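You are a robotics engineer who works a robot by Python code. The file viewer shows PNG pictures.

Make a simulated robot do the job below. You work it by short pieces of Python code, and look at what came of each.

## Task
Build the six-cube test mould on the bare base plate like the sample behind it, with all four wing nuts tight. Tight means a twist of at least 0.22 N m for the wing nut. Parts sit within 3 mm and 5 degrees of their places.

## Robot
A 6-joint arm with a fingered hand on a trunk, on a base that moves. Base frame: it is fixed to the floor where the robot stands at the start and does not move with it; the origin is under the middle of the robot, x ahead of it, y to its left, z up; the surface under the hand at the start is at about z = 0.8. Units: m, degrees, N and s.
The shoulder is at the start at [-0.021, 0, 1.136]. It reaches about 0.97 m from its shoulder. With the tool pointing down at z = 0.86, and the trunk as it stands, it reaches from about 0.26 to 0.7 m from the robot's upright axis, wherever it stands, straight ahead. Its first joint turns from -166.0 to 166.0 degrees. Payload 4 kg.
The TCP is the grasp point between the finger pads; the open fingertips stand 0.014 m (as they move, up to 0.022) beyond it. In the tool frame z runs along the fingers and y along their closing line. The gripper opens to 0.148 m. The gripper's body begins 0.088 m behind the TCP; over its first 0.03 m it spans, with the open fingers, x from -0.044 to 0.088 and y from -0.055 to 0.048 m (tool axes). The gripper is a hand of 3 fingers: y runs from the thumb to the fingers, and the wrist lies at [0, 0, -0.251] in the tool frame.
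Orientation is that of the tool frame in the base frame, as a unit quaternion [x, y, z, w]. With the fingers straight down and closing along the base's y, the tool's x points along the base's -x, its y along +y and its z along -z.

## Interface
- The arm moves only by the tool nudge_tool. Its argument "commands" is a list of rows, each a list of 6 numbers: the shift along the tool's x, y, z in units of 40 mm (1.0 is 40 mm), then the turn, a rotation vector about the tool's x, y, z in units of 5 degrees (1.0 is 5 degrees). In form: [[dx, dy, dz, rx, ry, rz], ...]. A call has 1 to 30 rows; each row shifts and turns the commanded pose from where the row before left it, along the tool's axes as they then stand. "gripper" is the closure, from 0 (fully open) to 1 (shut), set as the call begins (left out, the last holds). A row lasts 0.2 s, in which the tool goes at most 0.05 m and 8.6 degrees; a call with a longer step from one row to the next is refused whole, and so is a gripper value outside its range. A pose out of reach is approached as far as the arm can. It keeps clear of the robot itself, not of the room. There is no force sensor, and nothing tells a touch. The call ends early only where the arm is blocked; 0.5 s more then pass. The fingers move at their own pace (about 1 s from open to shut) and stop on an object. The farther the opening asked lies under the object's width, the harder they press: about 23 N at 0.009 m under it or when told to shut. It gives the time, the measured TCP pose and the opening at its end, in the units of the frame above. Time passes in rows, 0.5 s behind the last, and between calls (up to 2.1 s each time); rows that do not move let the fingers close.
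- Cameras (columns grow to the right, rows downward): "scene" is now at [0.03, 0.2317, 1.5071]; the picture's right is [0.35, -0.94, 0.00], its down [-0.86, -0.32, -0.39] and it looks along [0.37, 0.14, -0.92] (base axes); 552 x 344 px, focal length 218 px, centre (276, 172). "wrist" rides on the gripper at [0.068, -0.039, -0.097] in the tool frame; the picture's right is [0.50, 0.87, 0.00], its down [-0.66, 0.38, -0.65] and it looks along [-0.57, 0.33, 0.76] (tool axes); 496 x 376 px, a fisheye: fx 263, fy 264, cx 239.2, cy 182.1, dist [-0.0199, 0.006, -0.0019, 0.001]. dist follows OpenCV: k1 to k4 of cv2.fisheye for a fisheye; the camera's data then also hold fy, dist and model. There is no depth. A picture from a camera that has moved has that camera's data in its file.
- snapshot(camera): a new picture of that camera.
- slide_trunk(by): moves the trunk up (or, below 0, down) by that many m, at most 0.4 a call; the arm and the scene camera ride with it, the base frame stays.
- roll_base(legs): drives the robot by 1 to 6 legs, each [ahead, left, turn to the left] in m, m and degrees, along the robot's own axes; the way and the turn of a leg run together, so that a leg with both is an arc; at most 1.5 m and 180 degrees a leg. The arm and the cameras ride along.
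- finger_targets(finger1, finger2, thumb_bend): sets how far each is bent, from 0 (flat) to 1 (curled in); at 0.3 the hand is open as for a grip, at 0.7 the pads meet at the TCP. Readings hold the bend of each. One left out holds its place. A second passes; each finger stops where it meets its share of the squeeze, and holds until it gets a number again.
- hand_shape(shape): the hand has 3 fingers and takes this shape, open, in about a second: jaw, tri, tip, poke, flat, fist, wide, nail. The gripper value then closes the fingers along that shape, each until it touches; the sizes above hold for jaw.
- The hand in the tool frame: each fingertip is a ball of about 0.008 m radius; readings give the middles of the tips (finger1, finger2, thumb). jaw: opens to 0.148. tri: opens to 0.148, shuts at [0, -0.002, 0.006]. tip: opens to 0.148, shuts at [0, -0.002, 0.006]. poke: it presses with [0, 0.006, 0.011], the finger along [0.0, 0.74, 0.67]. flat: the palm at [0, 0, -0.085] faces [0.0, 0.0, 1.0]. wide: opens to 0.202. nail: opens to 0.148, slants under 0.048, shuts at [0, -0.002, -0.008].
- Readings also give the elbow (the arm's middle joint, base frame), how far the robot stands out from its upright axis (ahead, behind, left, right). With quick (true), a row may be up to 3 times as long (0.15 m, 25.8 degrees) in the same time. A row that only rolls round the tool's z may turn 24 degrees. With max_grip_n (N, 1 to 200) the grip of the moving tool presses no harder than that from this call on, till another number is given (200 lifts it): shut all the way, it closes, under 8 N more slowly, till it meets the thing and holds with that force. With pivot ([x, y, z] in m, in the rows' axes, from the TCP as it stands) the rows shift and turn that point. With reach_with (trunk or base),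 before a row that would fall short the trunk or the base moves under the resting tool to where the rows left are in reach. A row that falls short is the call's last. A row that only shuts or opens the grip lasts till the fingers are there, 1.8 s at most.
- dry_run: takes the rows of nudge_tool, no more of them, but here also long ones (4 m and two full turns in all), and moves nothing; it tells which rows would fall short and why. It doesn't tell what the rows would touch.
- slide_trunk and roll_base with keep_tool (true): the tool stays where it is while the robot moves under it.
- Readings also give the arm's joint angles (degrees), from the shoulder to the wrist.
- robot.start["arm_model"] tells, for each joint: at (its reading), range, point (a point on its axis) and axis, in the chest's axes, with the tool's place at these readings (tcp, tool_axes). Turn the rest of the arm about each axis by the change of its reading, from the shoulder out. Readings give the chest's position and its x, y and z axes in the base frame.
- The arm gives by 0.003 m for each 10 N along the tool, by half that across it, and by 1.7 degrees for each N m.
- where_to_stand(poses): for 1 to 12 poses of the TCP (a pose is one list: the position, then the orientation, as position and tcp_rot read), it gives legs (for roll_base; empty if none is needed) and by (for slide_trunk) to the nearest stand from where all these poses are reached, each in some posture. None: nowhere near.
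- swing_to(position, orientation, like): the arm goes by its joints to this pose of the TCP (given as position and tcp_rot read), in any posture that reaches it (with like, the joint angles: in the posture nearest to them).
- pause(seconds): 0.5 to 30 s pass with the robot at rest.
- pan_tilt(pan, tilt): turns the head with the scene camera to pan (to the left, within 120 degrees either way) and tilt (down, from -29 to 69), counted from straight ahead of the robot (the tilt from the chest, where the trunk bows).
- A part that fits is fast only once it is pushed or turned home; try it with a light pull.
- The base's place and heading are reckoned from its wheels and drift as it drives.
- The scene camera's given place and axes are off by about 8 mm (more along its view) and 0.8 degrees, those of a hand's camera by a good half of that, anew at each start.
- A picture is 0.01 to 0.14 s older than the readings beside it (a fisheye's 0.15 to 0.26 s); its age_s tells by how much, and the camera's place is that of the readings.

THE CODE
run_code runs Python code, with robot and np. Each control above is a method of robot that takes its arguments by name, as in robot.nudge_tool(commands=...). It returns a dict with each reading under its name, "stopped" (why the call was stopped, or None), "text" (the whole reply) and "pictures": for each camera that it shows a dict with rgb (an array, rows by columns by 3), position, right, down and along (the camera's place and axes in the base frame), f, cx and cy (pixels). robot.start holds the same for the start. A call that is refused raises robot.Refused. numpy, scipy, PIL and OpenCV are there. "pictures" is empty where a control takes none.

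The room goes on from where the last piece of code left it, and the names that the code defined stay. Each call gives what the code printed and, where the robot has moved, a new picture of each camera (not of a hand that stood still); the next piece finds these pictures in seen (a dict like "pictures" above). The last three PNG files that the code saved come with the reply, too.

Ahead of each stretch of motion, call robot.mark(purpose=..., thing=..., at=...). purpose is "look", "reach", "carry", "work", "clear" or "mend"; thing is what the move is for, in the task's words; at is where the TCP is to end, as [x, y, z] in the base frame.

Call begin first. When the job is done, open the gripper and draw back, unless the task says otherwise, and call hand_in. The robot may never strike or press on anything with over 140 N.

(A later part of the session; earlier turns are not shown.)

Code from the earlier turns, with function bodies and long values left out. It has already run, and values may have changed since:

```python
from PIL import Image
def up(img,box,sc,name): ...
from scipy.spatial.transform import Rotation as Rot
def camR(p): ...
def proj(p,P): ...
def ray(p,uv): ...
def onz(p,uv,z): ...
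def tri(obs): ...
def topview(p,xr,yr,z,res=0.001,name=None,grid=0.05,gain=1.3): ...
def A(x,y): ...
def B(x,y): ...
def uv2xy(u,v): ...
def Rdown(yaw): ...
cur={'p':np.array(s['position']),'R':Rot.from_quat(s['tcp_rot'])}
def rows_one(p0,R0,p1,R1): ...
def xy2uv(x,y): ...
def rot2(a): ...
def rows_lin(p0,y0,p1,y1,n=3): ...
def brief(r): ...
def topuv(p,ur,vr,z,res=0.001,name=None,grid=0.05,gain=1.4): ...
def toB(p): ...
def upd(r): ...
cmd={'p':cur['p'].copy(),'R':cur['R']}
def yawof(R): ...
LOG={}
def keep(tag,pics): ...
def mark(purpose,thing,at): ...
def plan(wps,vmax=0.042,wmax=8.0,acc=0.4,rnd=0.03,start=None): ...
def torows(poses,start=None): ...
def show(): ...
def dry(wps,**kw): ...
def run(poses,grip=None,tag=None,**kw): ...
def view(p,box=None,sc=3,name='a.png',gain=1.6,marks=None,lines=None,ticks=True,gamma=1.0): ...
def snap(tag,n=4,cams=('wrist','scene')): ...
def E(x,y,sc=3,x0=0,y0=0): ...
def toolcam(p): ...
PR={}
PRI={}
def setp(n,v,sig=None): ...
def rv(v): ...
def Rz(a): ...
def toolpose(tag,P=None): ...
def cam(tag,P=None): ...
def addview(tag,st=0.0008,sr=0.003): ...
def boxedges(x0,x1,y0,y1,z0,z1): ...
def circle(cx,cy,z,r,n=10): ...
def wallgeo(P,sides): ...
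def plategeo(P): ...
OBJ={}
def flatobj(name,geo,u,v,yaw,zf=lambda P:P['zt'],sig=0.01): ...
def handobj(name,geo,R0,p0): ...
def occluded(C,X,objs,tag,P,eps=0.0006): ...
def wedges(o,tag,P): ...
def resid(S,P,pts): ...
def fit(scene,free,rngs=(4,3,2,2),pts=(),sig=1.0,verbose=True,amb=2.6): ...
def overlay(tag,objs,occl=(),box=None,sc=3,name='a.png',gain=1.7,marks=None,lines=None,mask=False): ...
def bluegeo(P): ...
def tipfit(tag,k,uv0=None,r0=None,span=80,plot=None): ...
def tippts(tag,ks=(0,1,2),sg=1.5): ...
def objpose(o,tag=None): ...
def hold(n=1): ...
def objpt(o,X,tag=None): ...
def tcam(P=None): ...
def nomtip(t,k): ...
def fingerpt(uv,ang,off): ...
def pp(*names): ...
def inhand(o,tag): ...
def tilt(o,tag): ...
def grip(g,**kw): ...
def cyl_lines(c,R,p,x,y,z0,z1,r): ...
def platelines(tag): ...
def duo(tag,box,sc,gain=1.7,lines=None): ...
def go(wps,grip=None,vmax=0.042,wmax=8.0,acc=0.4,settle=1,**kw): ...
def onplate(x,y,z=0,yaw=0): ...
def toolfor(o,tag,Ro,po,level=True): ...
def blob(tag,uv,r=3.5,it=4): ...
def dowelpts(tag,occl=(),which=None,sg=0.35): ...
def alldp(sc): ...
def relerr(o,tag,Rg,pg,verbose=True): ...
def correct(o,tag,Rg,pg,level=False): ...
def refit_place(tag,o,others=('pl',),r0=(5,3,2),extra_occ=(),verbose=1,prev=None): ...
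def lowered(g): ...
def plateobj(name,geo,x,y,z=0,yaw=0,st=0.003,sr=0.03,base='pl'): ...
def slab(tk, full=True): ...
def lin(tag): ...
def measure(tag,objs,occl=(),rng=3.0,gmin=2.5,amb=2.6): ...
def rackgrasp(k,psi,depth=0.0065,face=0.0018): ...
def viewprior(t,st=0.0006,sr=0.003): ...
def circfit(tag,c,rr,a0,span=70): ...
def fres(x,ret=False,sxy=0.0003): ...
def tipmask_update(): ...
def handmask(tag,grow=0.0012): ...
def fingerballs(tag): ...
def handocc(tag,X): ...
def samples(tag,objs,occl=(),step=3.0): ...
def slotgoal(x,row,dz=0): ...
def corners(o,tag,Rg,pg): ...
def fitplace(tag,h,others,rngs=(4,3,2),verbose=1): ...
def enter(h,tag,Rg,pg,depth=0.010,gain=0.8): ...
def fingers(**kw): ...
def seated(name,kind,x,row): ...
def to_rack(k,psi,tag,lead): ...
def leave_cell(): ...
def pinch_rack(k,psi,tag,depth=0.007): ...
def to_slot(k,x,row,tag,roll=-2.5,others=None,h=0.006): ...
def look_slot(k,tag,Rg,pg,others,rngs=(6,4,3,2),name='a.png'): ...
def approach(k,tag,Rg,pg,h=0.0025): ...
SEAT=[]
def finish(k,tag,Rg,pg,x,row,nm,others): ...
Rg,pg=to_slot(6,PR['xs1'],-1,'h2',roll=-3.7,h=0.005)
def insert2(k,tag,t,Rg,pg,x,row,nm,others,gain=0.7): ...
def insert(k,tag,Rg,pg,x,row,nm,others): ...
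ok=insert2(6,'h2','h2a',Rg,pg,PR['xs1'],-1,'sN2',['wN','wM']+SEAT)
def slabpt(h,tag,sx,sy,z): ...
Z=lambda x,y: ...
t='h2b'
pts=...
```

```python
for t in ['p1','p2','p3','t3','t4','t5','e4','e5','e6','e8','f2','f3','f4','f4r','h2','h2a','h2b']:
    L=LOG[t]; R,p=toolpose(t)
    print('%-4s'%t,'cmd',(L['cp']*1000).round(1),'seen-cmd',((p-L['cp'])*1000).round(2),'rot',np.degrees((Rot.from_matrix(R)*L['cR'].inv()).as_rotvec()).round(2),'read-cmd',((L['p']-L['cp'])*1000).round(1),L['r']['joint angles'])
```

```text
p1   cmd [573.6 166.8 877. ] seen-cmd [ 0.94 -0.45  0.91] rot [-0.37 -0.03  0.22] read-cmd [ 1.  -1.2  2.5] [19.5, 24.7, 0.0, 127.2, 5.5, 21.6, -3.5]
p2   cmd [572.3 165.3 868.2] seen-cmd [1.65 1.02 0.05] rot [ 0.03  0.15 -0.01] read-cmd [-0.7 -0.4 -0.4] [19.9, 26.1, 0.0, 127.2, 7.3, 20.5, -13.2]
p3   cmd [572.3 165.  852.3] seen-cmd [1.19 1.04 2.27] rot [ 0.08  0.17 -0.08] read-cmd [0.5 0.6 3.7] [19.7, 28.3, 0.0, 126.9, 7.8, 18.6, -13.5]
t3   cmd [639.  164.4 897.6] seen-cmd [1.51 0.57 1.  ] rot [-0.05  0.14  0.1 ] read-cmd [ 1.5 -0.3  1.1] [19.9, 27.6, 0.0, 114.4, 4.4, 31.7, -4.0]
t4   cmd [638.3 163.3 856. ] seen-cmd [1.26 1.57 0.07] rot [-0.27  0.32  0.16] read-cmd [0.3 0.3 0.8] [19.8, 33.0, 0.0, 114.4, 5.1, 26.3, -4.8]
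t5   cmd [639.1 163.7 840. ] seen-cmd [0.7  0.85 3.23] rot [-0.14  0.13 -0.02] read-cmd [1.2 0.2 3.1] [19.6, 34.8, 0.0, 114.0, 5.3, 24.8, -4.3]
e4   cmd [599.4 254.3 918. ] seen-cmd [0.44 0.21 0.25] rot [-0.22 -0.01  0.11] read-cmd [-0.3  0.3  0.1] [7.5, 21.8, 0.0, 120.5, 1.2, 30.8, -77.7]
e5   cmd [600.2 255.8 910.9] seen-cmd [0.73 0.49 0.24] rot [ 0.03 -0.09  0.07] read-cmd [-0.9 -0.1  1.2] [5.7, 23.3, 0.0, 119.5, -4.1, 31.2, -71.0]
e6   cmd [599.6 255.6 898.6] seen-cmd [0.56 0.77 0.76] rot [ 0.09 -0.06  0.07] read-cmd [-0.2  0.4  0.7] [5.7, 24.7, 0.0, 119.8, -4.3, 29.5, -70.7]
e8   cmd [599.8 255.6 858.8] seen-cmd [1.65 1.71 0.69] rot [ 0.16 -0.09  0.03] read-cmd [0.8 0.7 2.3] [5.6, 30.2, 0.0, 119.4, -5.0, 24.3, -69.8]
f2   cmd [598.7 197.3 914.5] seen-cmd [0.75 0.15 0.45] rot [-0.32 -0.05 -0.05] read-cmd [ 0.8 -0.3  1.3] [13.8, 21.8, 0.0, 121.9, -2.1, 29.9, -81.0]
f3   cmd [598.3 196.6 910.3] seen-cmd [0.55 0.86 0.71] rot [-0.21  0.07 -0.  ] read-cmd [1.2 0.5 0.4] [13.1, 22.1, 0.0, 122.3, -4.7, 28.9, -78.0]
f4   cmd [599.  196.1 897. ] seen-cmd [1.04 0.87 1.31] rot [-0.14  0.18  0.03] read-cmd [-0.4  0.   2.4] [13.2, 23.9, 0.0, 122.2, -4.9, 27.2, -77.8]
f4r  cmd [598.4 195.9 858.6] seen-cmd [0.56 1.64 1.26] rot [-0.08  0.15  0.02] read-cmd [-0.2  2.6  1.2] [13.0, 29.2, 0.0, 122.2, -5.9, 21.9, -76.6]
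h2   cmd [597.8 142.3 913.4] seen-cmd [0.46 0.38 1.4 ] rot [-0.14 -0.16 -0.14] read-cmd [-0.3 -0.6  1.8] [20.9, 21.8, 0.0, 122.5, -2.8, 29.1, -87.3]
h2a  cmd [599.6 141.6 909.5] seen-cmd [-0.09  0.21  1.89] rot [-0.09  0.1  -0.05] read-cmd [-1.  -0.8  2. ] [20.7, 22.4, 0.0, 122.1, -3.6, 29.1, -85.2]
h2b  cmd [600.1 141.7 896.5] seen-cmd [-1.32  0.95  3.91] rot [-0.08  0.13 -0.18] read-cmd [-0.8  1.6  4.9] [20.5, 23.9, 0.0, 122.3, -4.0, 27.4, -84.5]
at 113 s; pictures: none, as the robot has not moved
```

```python
PRs=dict(PR); PRIs=dict(PRI)
for n in('pw','ph'): PRI[n]=(PR[n],0.002)
for n in('tg','to'): PRI[n]=(PR[n],0.001)
for o in('sN0','sN1'):
    PR[o+'_tz']=0; PRI[o+'_tz']=(0,0.0002); PRI[o+'_ry']=(0,0.002)
fit({'e8':(['sN0'],['wN','wM'])},['sN0_','pw','tg'],rngs=(2,1.5))
fit({'f4r':(['sN1'],['wN','wM'])},['sN1_','pw','to'],rngs=(2,1.5))
fit({'e4':(['h8'],['wN','wM'])},['h8_','ph','tg'],rngs=(3,2,1.5))
fit({'f2':(['h7'],['wN','wM'])},['h7_','ph','to'],rngs=(3,2,1.5))
Image.fromarray(np.concatenate([view(cam('f4r'),(235,105,275,145),14,None,gain=2.6),view(cam('f4r'),(185,170,225,210),14,None,gain=2.6)],1)).save('a.png')
Image.fromarray(np.concatenate([view(cam('e8'),(232,100,272,140),14,None,gain=2.6),view(cam('e8'),(182,170,222,210),14,None,gain=2.6)],1)).save('b.png')
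overlay('f2',['h7','wN','wM'],name='c.png',box=(225,65,285,135),sc=14,gain=3)
```

```text
e8/sN0 n=153 mad=0.16; 
pw=56.09(0.34), tg=8.22(0.13), sN0_tx=0.24(0.21), sN0_rx=0.00(0.22), sN0_ty=-0.47(0.08), sN0_ry=0.00(0.11), sN0_tz=0.00(0.20), sN0_rz=0.19(0.22)
f4r/sN1 n=112 mad=0.10; 
pw=57.10(0.47), to=4.36(0.15), sN1_tx=0.77(0.27), sN1_rx=-0.05(0.26), sN1_ty=-0.19(0.09), sN1_ry=-0.00(0.11), sN1_tz=0.01(0.20), sN1_rz=0.13(0.22)
e4/h8 n=149 mad=0.14; 
ph=49.55(1.88), tg=8.42(0.18), h8_tx=-0.89(0.55), h8_rx=-3.15(0.35), h8_ty=-6.12(0.38), h8_ry=-0.07(0.57), h8_tz=0.27(1.14), h8_rz=-0.41(0.39)
f2/h7 n=159 mad=0.22; 
ph=49.95(1.83), to=4.33(0.20), h7_tx=-1.36(0.55), h7_rx=-4.06(0.42), h7_ty=-3.96(0.33), h7_ry=0.72(0.67), h7_tz=-0.53(0.92), h7_rz=-0.05(0.37)
at 113 s; pictures: a.png, b.png, c.png
```

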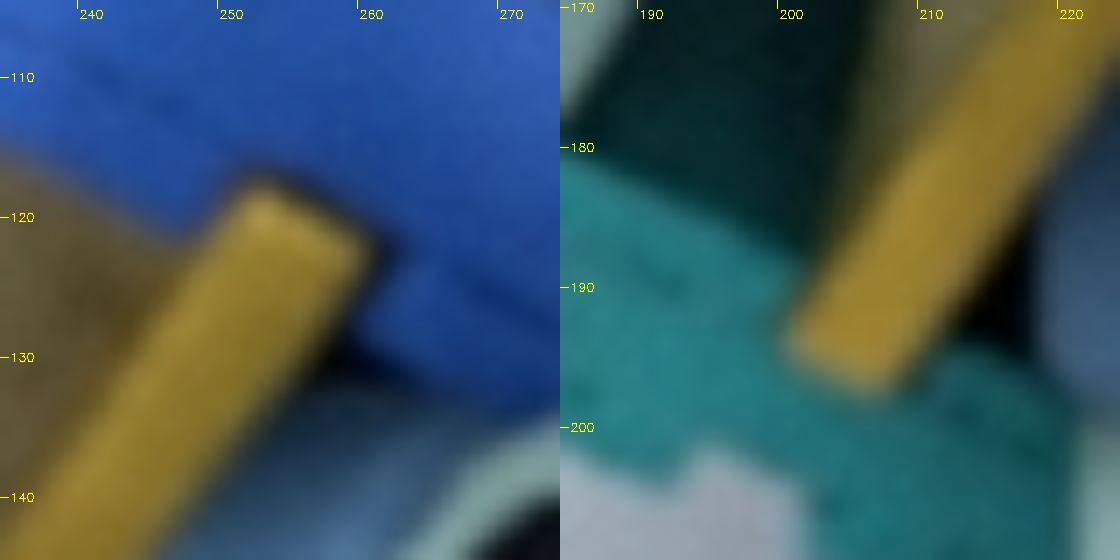

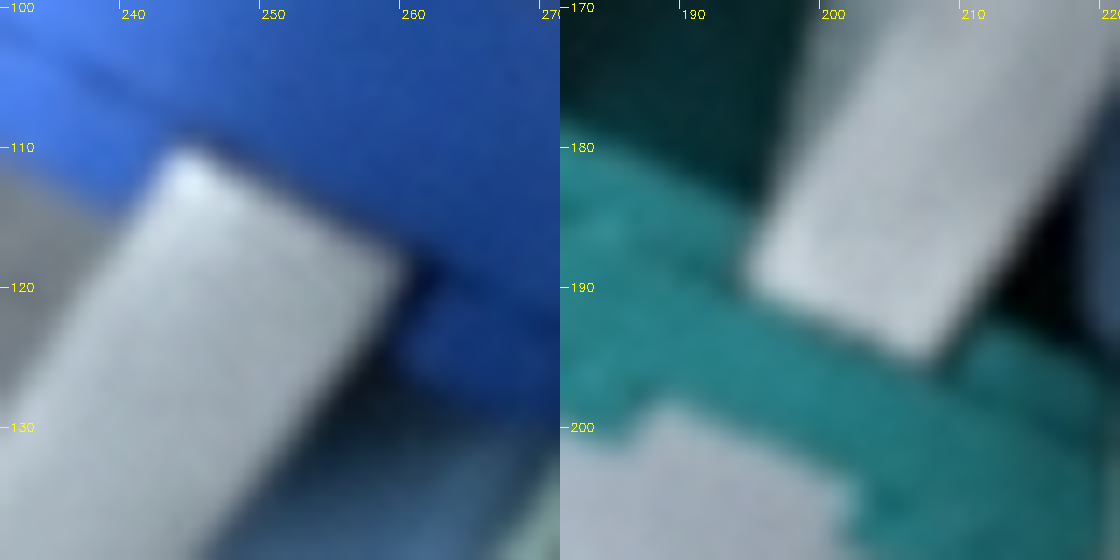

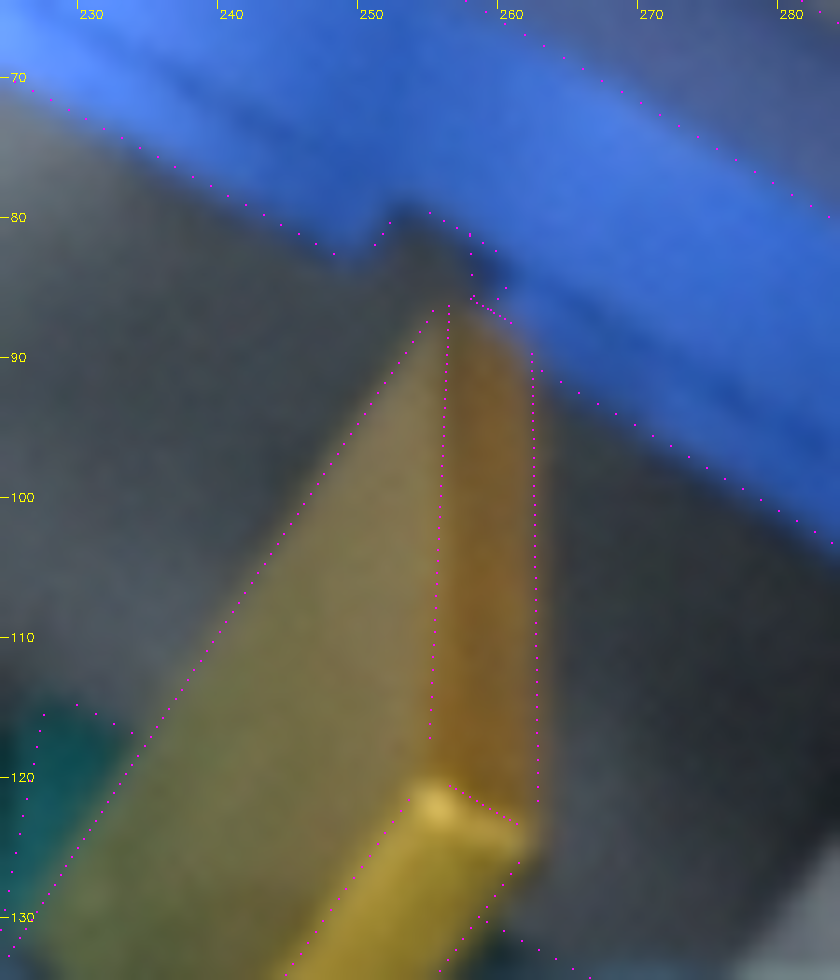

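```python
PR.update(PRs); PRI.update(PRIs); setp('pw',0.0563,0.0003); setp('to',0.0042,0.0002); setp('tg',0.0082,0.0002); setp('ph',0.0497,0.0005)
fit({'h2b':(['h6'],['wN','wM'])},['h6_'],rngs=(2,1.5),pts=pts,verbose=0)
pt,Rt=correct('h6','h2b',Rg,pg+[0,0,0.05+0.012],level=True); pt=pt+np.array([-0.0013,0.001,0.0039])-np.array([0.0003,0.0005,0.0013])
print(pt,Rt.apply([0,0,1]))
p0=cmd['p'].copy(); wps=[(p0+[0,0,0.024],cmd['R']),(pt,Rt)]; print(dry(wps).split('\n')[0])
mark('mend','orange divider',pt)
go(wps,vmax=0.008,wmax=4,acc=0.5,settle=2)
snap('h3'); addview('h3',0.0015,0.004); print(cur['r']['fingertips'])
PRI['h6_tz']=(-0.001,0.002)
look_slot(6,'h3',Rg,pg,['wN','wM']+SEAT)
```

```text
[0.601  0.1412 0.918 ] [-0.3241 -0.0483 -0.9448]
every row is in reach
t=115.0 stop=None p=[0.6004 0.1417 0.9199] yaw=-0.52 err_mm=[-0.6  0.5  1.9] err_deg=[-0.11  0.22  0.38] open=0.0031 bend=[0.7, 0.7, 0.69] j=[21.1, 31.3, 0.0, 105.1, -1.5, 56.1, -89.8]
[[0.007, 0.0053, 0.0054], [-0.006, 0.0049, 0.0052], [0.0005, -0.0104, 0.0054]]
h3/h6 n=149 mad=0.29; 
h6_tx=2.03(0.66), h6_rx=-3.78(0.34), h6_ty=-4.12(0.45), h6_ry=-12.59(0.98), h6_tz=-0.80(1.33), h6_rz=-0.17(0.46)
off goal (mm) [ 1.19 -0.15 61.93] yaw,pitch,roll [0.23 6.39 0.25] | in hand [ 2.  -4.1 -0.8]
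bottom ends off (mm) [[-4.17, -0.06, 15.68], [-4.52, 0.16, 9.41]]
at 115 s; pictures: scene, wrist, a.png
```

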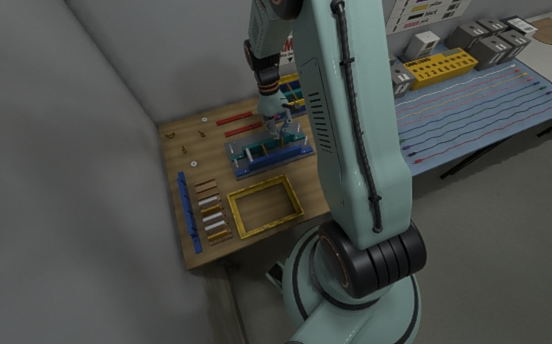

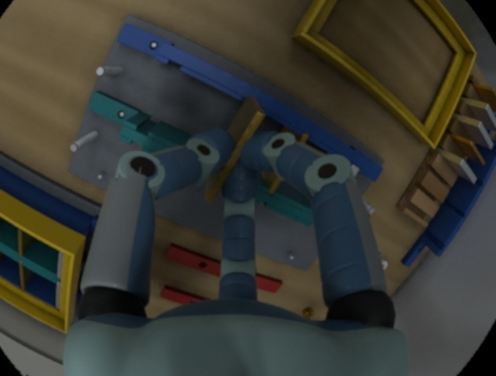

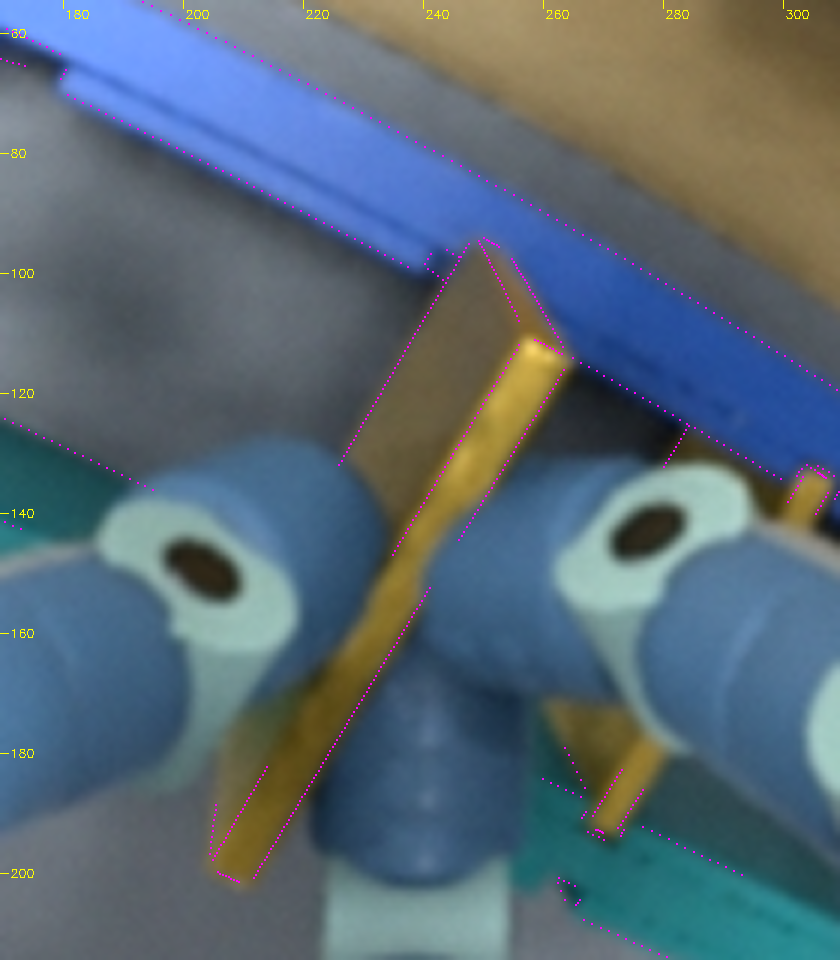

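```python
fit({'h3':(['h6'],['wN','wM'])},['h6_'],rngs=(3,2,1.5,1.5))
relerr('h6','h3',Rg,pg)
approach(6,'h3',Rg,pg,h=0.008)
snap('h4'); addview('h4',0.0015,0.004); print(cur['r']['fingertips'])
look_slot(6,'h4',Rg,pg,['wN','wM']+SEAT,rngs=(5,3,2))
overlay('h4',['h6','wN','wM'],name='b.png',box=(225,70,285,140),sc=14,gain=3)
```

```text
h3/h6 n=149 mad=0.30; 
h6_tx=2.03(0.67), h6_rx=-3.78(0.34), h6_ty=-4.12(0.45), h6_ry=-12.59(0.99), h6_tz=-0.79(1.34), h6_rz=-0.16(0.46)
off goal (mm) [ 1.19 -0.15 61.93] yaw,pitch,roll [0.22 6.38 0.25] | in hand [ 2.  -4.1 -0.8]
t=116.9 stop=None p=[0.6001 0.1405 0.917 ] yaw=-1.38 err_mm=[ 0.1 -0.8  2.7] err_deg=[ 0.02 -0.04  0.12] open=0.0031 bend=[0.7, 0.7, 0.69] j=[21.2, 27.8, 0.0, 111.2, -1.5, 47.0, -89.0]
[[0.007, 0.0053, 0.0054], [-0.006, 0.0049, 0.0052], [0.0005, -0.0104, 0.0054]]
h4/h6 n=140 mad=0.36; 
h6_tx=1.78(0.62), h6_rx=-3.72(0.35), h6_ty=-4.12(0.34), h6_ry=-12.55(1.04), h6_tz=-0.86(0.99), h6_rz=0.17(0.47)
off goal (mm) [-0.27 -0.13 57.93] yaw,pitch,roll [-0.49  0.05  0.13] | in hand [ 1.8 -4.1 -0.9]
bottom ends off (mm) [[-0.31, 0.22, 8.25], [-0.32, -0.26, 8.2]]
at 117 s; pictures: scene, wrist, a.png, b.png
```

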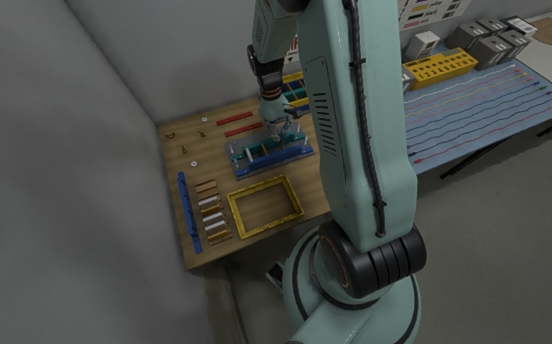

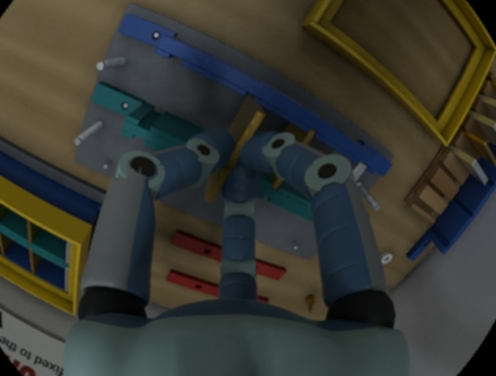

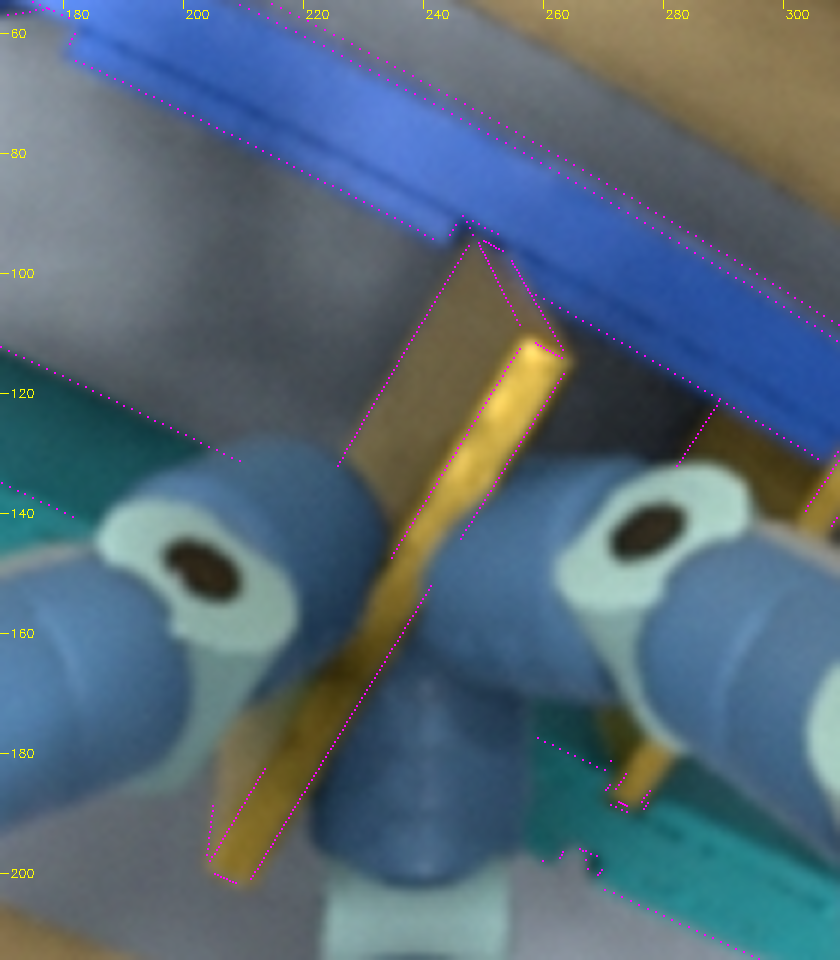

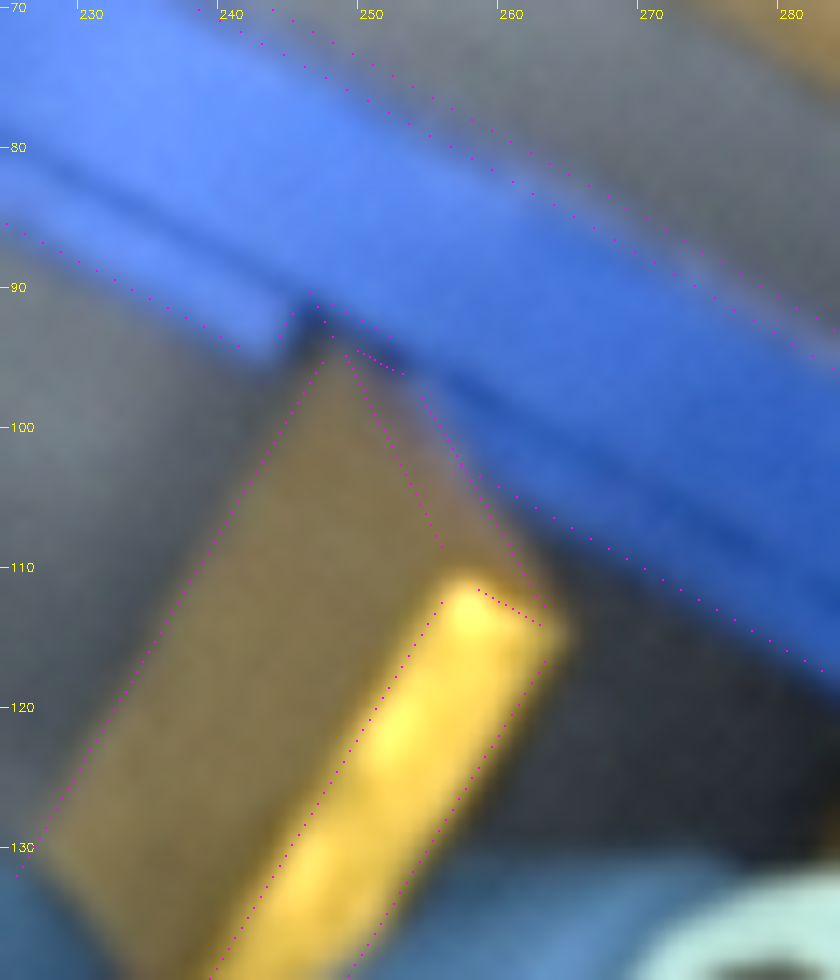

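```python
def check(k,t,Rg,pg,others,box=(225,70,285,140)):
    hn='h%d'%k; snap(t); addview(t,0.002,0.004)
    fit({t:(others,[hn])},[t+'_'],rngs=(4,3,2),verbose=0)
    S=measure(t,[hn],others,2.0); res=np.median(np.abs(resid(S,PR,[]))); print('in-hand residual',round(res,2))
    c=corners(hn,t,Rg,pg); overlay(t,[hn]+others,name='a.png',box=(170,55,310,215),sc=6,gain=2.5); overlay(t,[hn]+others,name='b.png',box=box,sc=14,gain=3)
    return c,res
go([(cmd['p']+[0.0001,0,-0.0062],cmd['R'])],vmax=0.003,acc=0.6,settle=2)
c,res=check(6,'h5',Rg,pg,['wN','wM']+SEAT)
```

```text
t=118.0 stop=None p=[0.599  0.1417 0.9099] yaw=-1.38 err_mm=[-1.   0.3  1.8] err_deg=[ 0.02 -0.04  0.12] open=0.0031 bend=[0.7, 0.7, 0.69] j=[21.0, 28.5, 0.0, 111.2, -1.5, 46.4, -88.8]
in-hand residual 0.32
bottom ends off (mm) [[-0.06, 1.23, 2.64], [-0.06, 0.73, 2.54]]
at 118 s; pictures: scene, wrist, a.png, b.png
```

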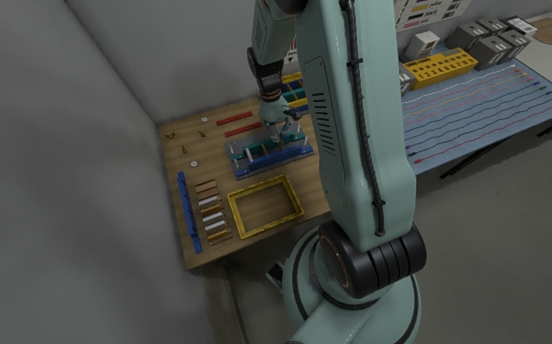

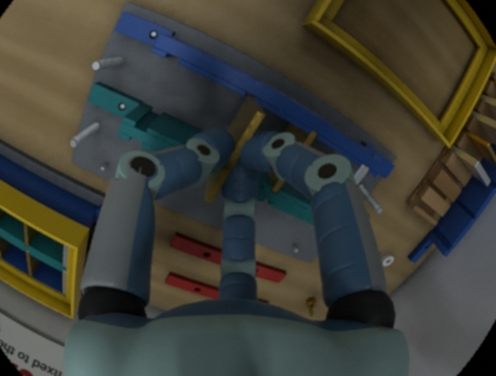

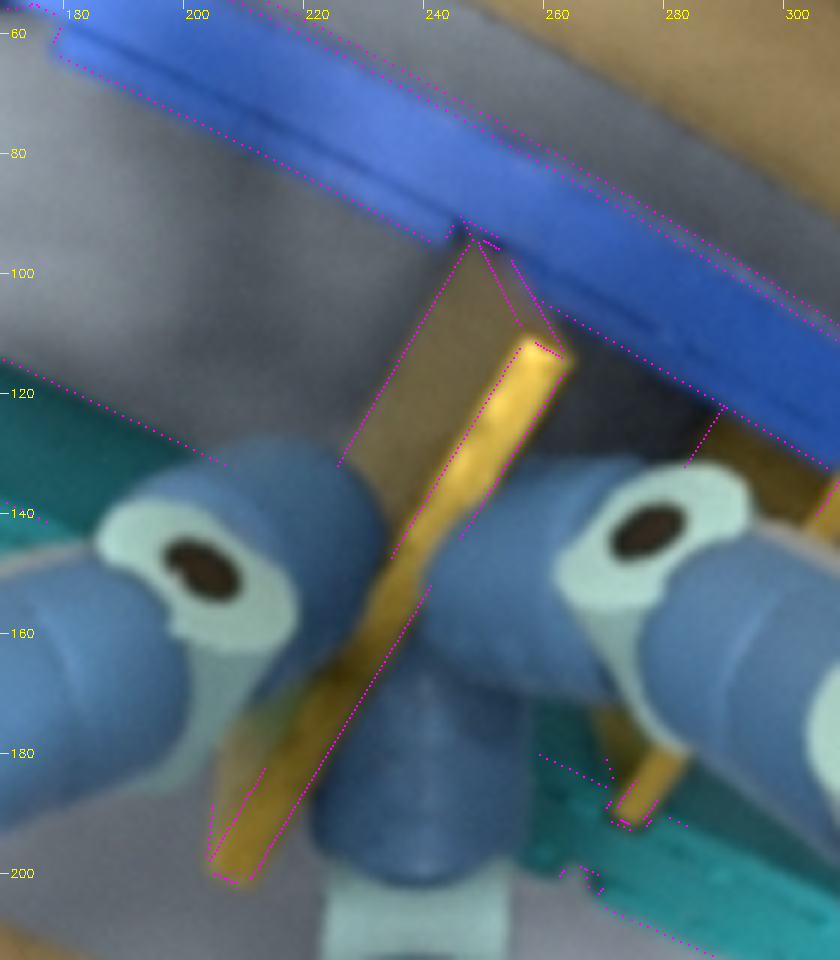

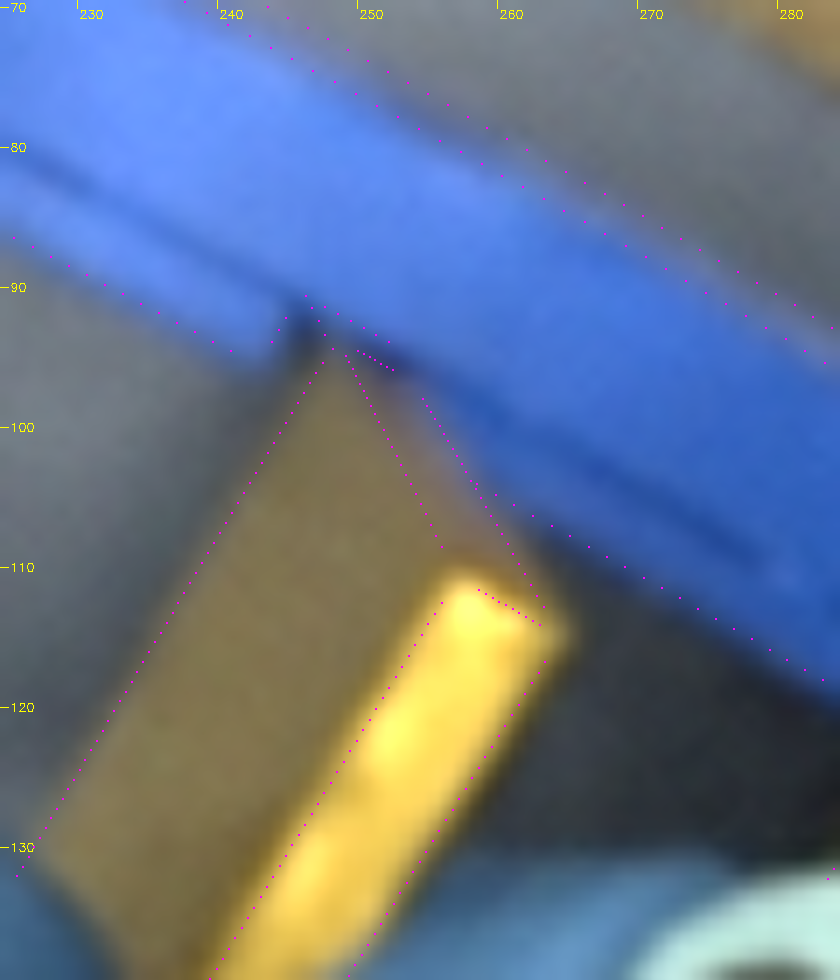

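```python
for t in('h3','h4','h5'): print(t,((toolpose(t)[1]-LOG[t]['cp'])*1000).round(2))
go([(cmd['p']+[0,-0.0009,-0.0008],cmd['R'])],vmax=0.003,acc=0.6,settle=4)
c,res=check(6,'h6v',Rg,pg,['wN','wM']+SEAT); print(((toolpose('h6v')[1]-cmd['p'])*1000).round(2))
```

```text
h3 [0.6  0.3  2.27]
h4 [0.08 0.19 2.2 ]
h5 [0.31 1.25 2.76]
t=119.1 stop=None p=[0.6007 0.1405 0.9098] yaw=-1.38 err_mm=[0.7 0.1 2.5] err_deg=[ 0.02 -0.04  0.12] open=0.0031 bend=[0.7, 0.7, 0.69] j=[21.2, 28.7, 0.0, 111.1, -1.5, 46.2, -89.0]
in-hand residual 0.34
bottom ends off (mm) [[0.61, -0.12, 1.22], [0.61, -0.6, 1.16]]
[0.89 0.72 2.16]
at 119 s; pictures: scene, wrist, a.png, b.png
```

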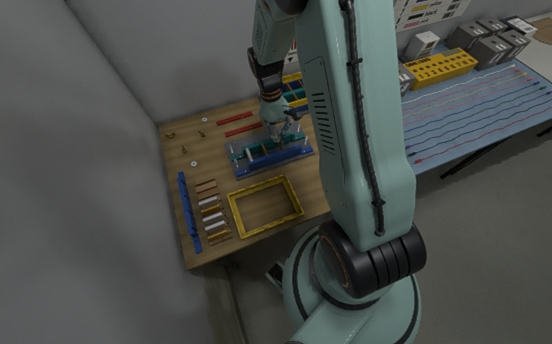

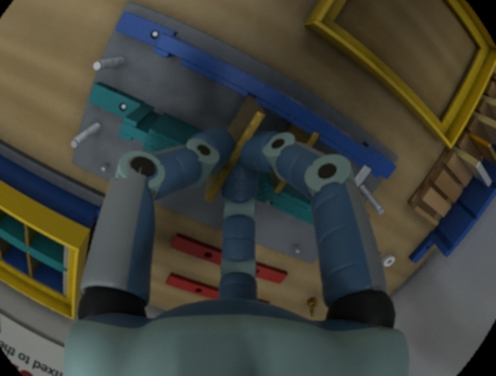

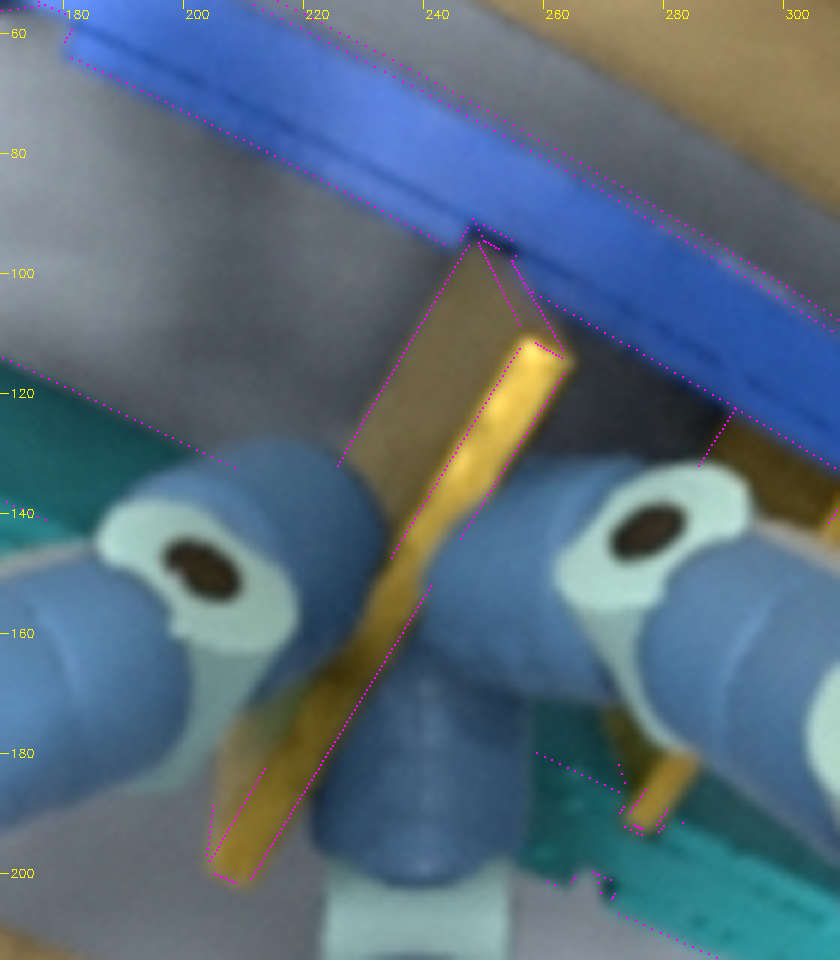

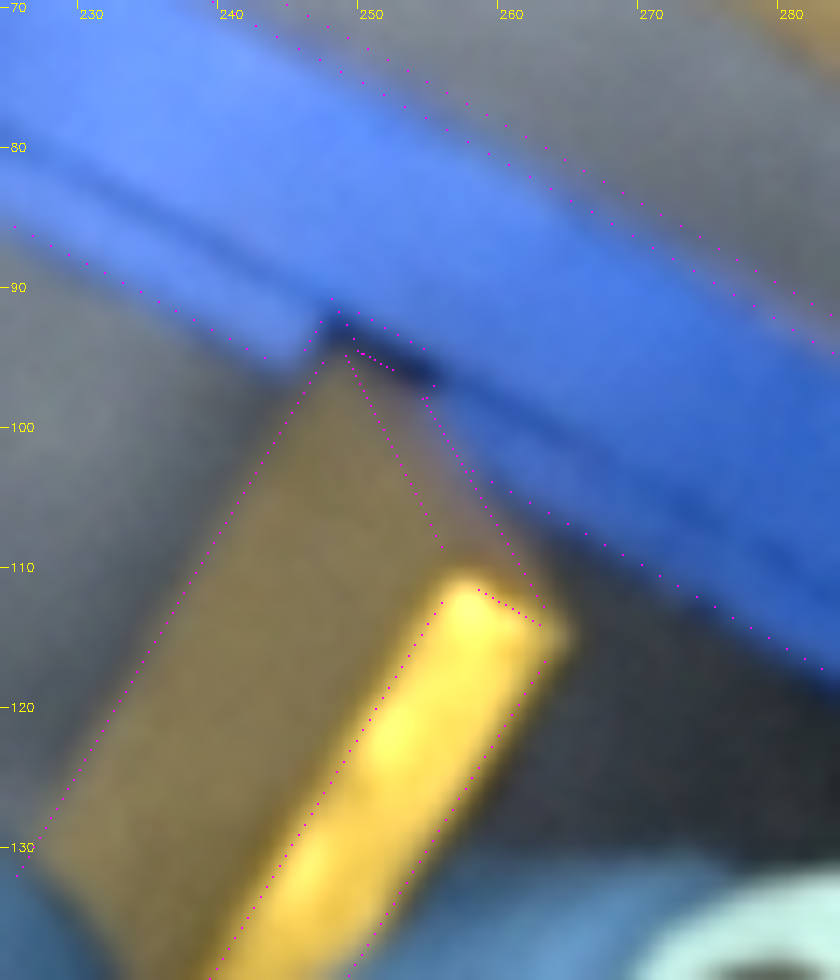

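```python
print(cmd, cur['r'].keys())
c,res=check(6,'h6w',Rg,pg,['wN','wM']+SEAT)
```

```text
{'p': array([0.6001, 0.1405, 0.9073]), 'R': Rotation.from_matrix(array([[-0.9757,  0.026 , -0.2174],
                            [ 0.0386,  0.9978, -0.0541],
                            [ 0.2155, -0.0612, -0.9746]]))} dict_keys(['stopped', 'text', 'time_s', 'position', 'tcp_rot', 'opening', 'shape', 'bend', 'fingertips', 'joint angles', 'elbow', "joints allow a turn about the tool's z of", 'trunk travel left (down, up)', 'robot x, y, heading', 'stands out', 'chest position', 'chest axes', 'head pan, tilt', 'pictures'])
in-hand residual 0.34
bottom ends off (mm) [[0.6, -0.12, 1.25], [0.59, -0.61, 1.19]]
at 119 s; pictures: a.png, b.png
```

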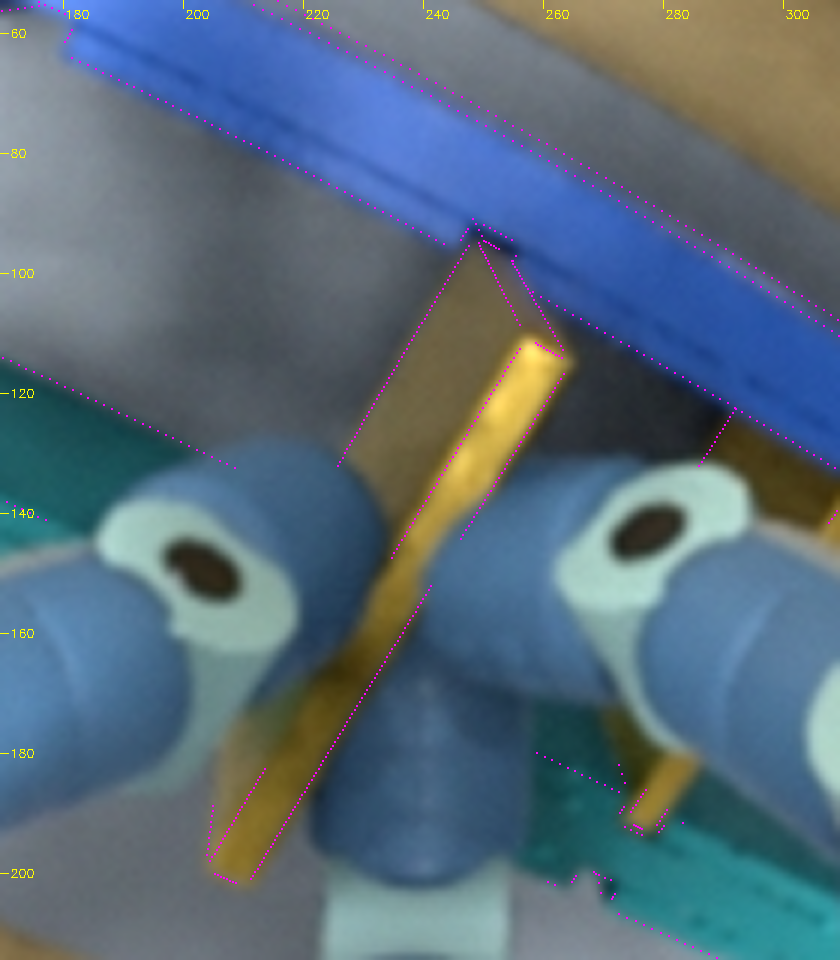

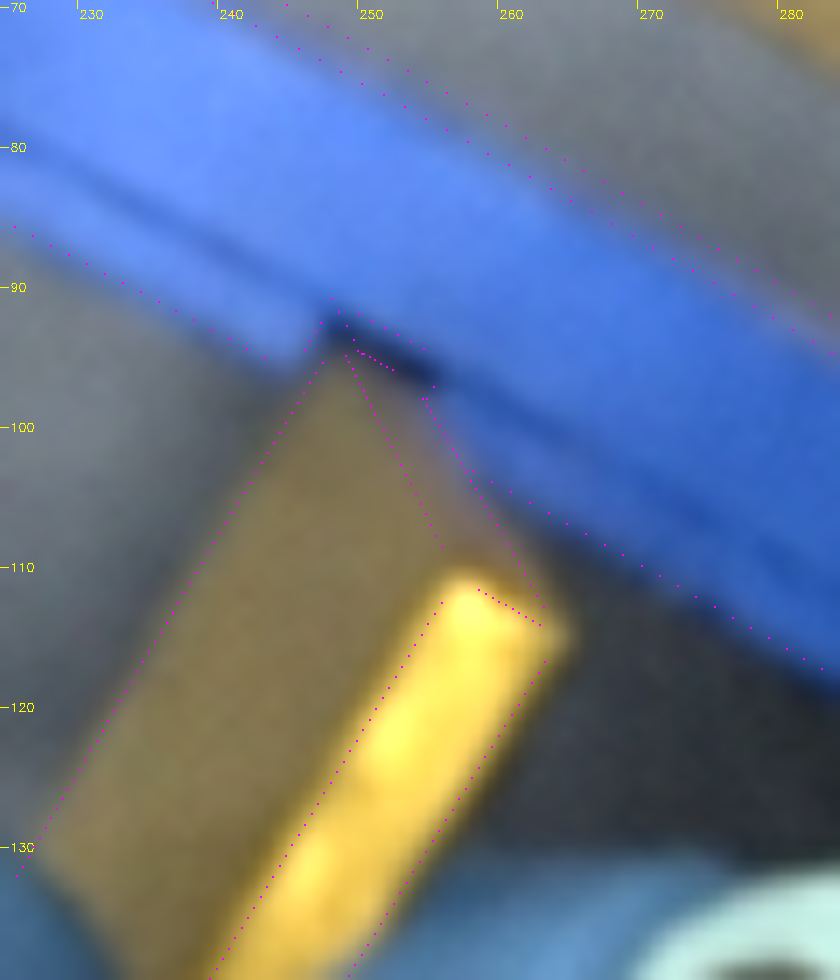

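```python
top=cmd['p']+Rg@np.array([-0.0007,0.0002,0]); end=top-[0,0,0.005]
mark('carry','orange divider',end-[0,0,0.04])
run([(top,cmd['R'])]*2+plan([(end,cmd['R'])],vmax=0.002,acc=0.6,start=(top,cmd['R']))+[(end,cmd['R'])]*2)
c,res=check(6,'h6x',Rg,pg,['wN','wM']+SEAT)
```

```text
t=120.8 stop=None p=[0.5985 0.1406 0.9043] yaw=-1.38 err_mm=[-0.9 -0.1  2. ] err_deg=[ 0.02 -0.04  0.12] open=0.0031 bend=[0.7, 0.7, 0.69] j=[21.1, 29.2, 0.0, 111.3, -1.5, 45.5, -88.9]
in-hand residual 0.32
bottom ends off (mm) [[-0.4, 0.27, -3.35], [-0.4, -0.25, -3.45]]
at 121 s; pictures: scene, wrist, a.png, b.png
```

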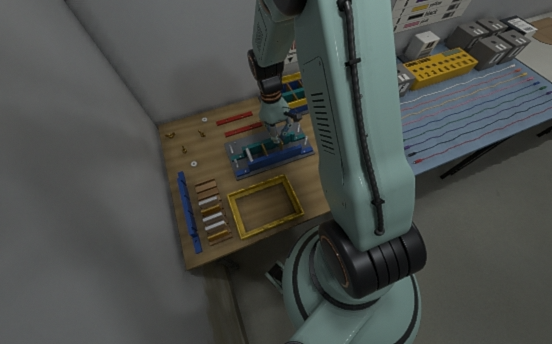

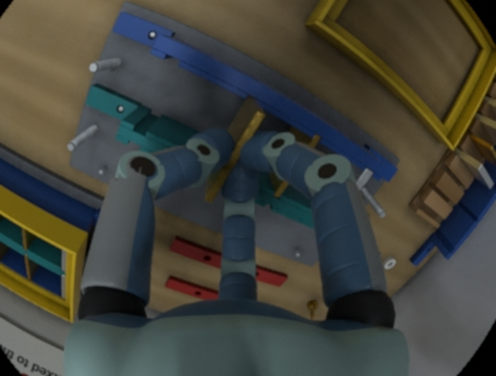

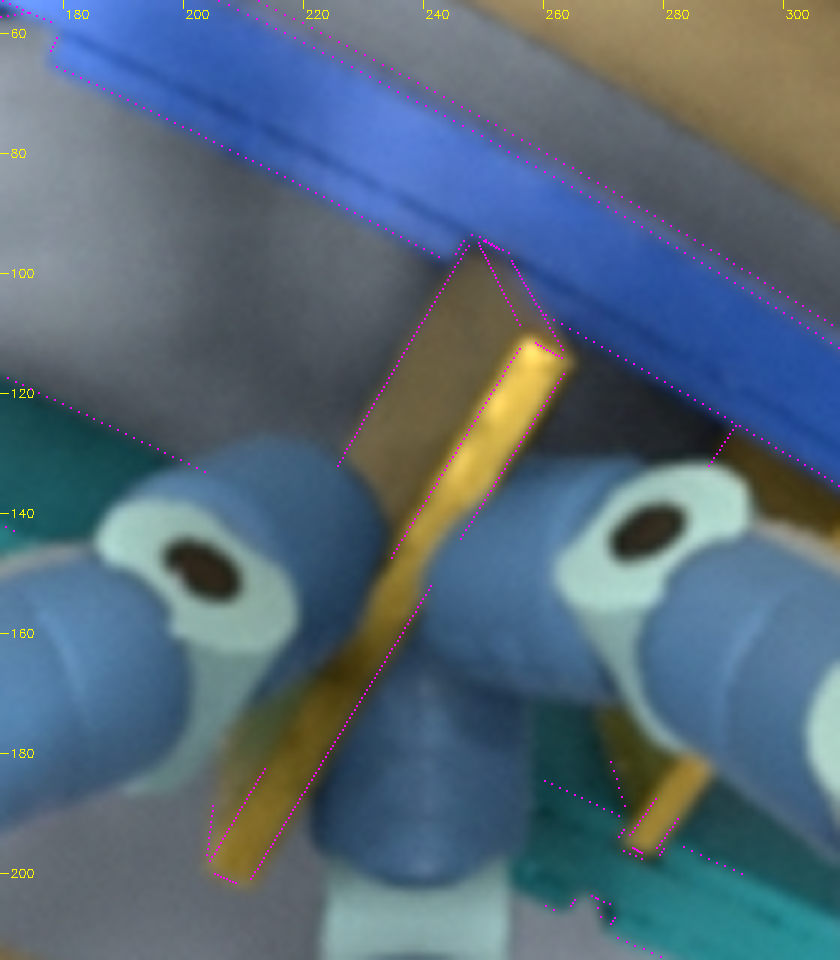

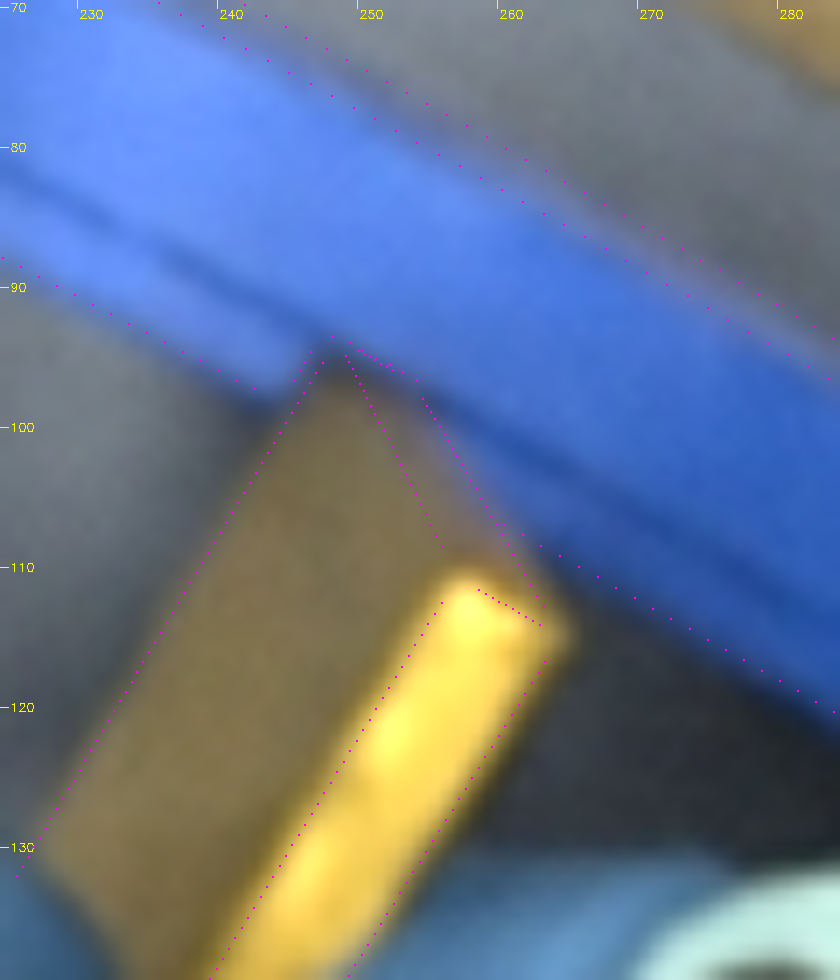

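```python
end=cmd['p']-[0,0,0.041]+Rg@np.array([0.0002,0,0])
mark('carry','orange divider',end)
go([(end,cmd['R'])],vmax=0.007,acc=0.4,settle=1)
c,res=check(6,'h6y',Rg,pg,['wN','wM']+SEAT)
tilt('h6','h6y')
```

```text
t=122.7 stop=None p=[0.6    0.1415 0.8659] yaw=-1.38 err_mm=[0.4 0.8 4.6] err_deg=[ 0.   -0.16  0.12] open=0.0031 bend=[0.7, 0.7, 0.69] j=[20.8, 34.1, 0.0, 111.1, -1.6, 40.7, -88.5]
in-hand residual 0.38
bottom ends off (mm) [[-0.36, 0.46, -43.04], [-0.36, -0.01, -43.05]]
h6 world p [598.3 137.9 866.7] yaw,pitch,roll [-2.02  0.02  0.05] in hand [ 1.8 -4.1 -0.9]
at 123 s; pictures: scene, wrist, a.png, b.png
```

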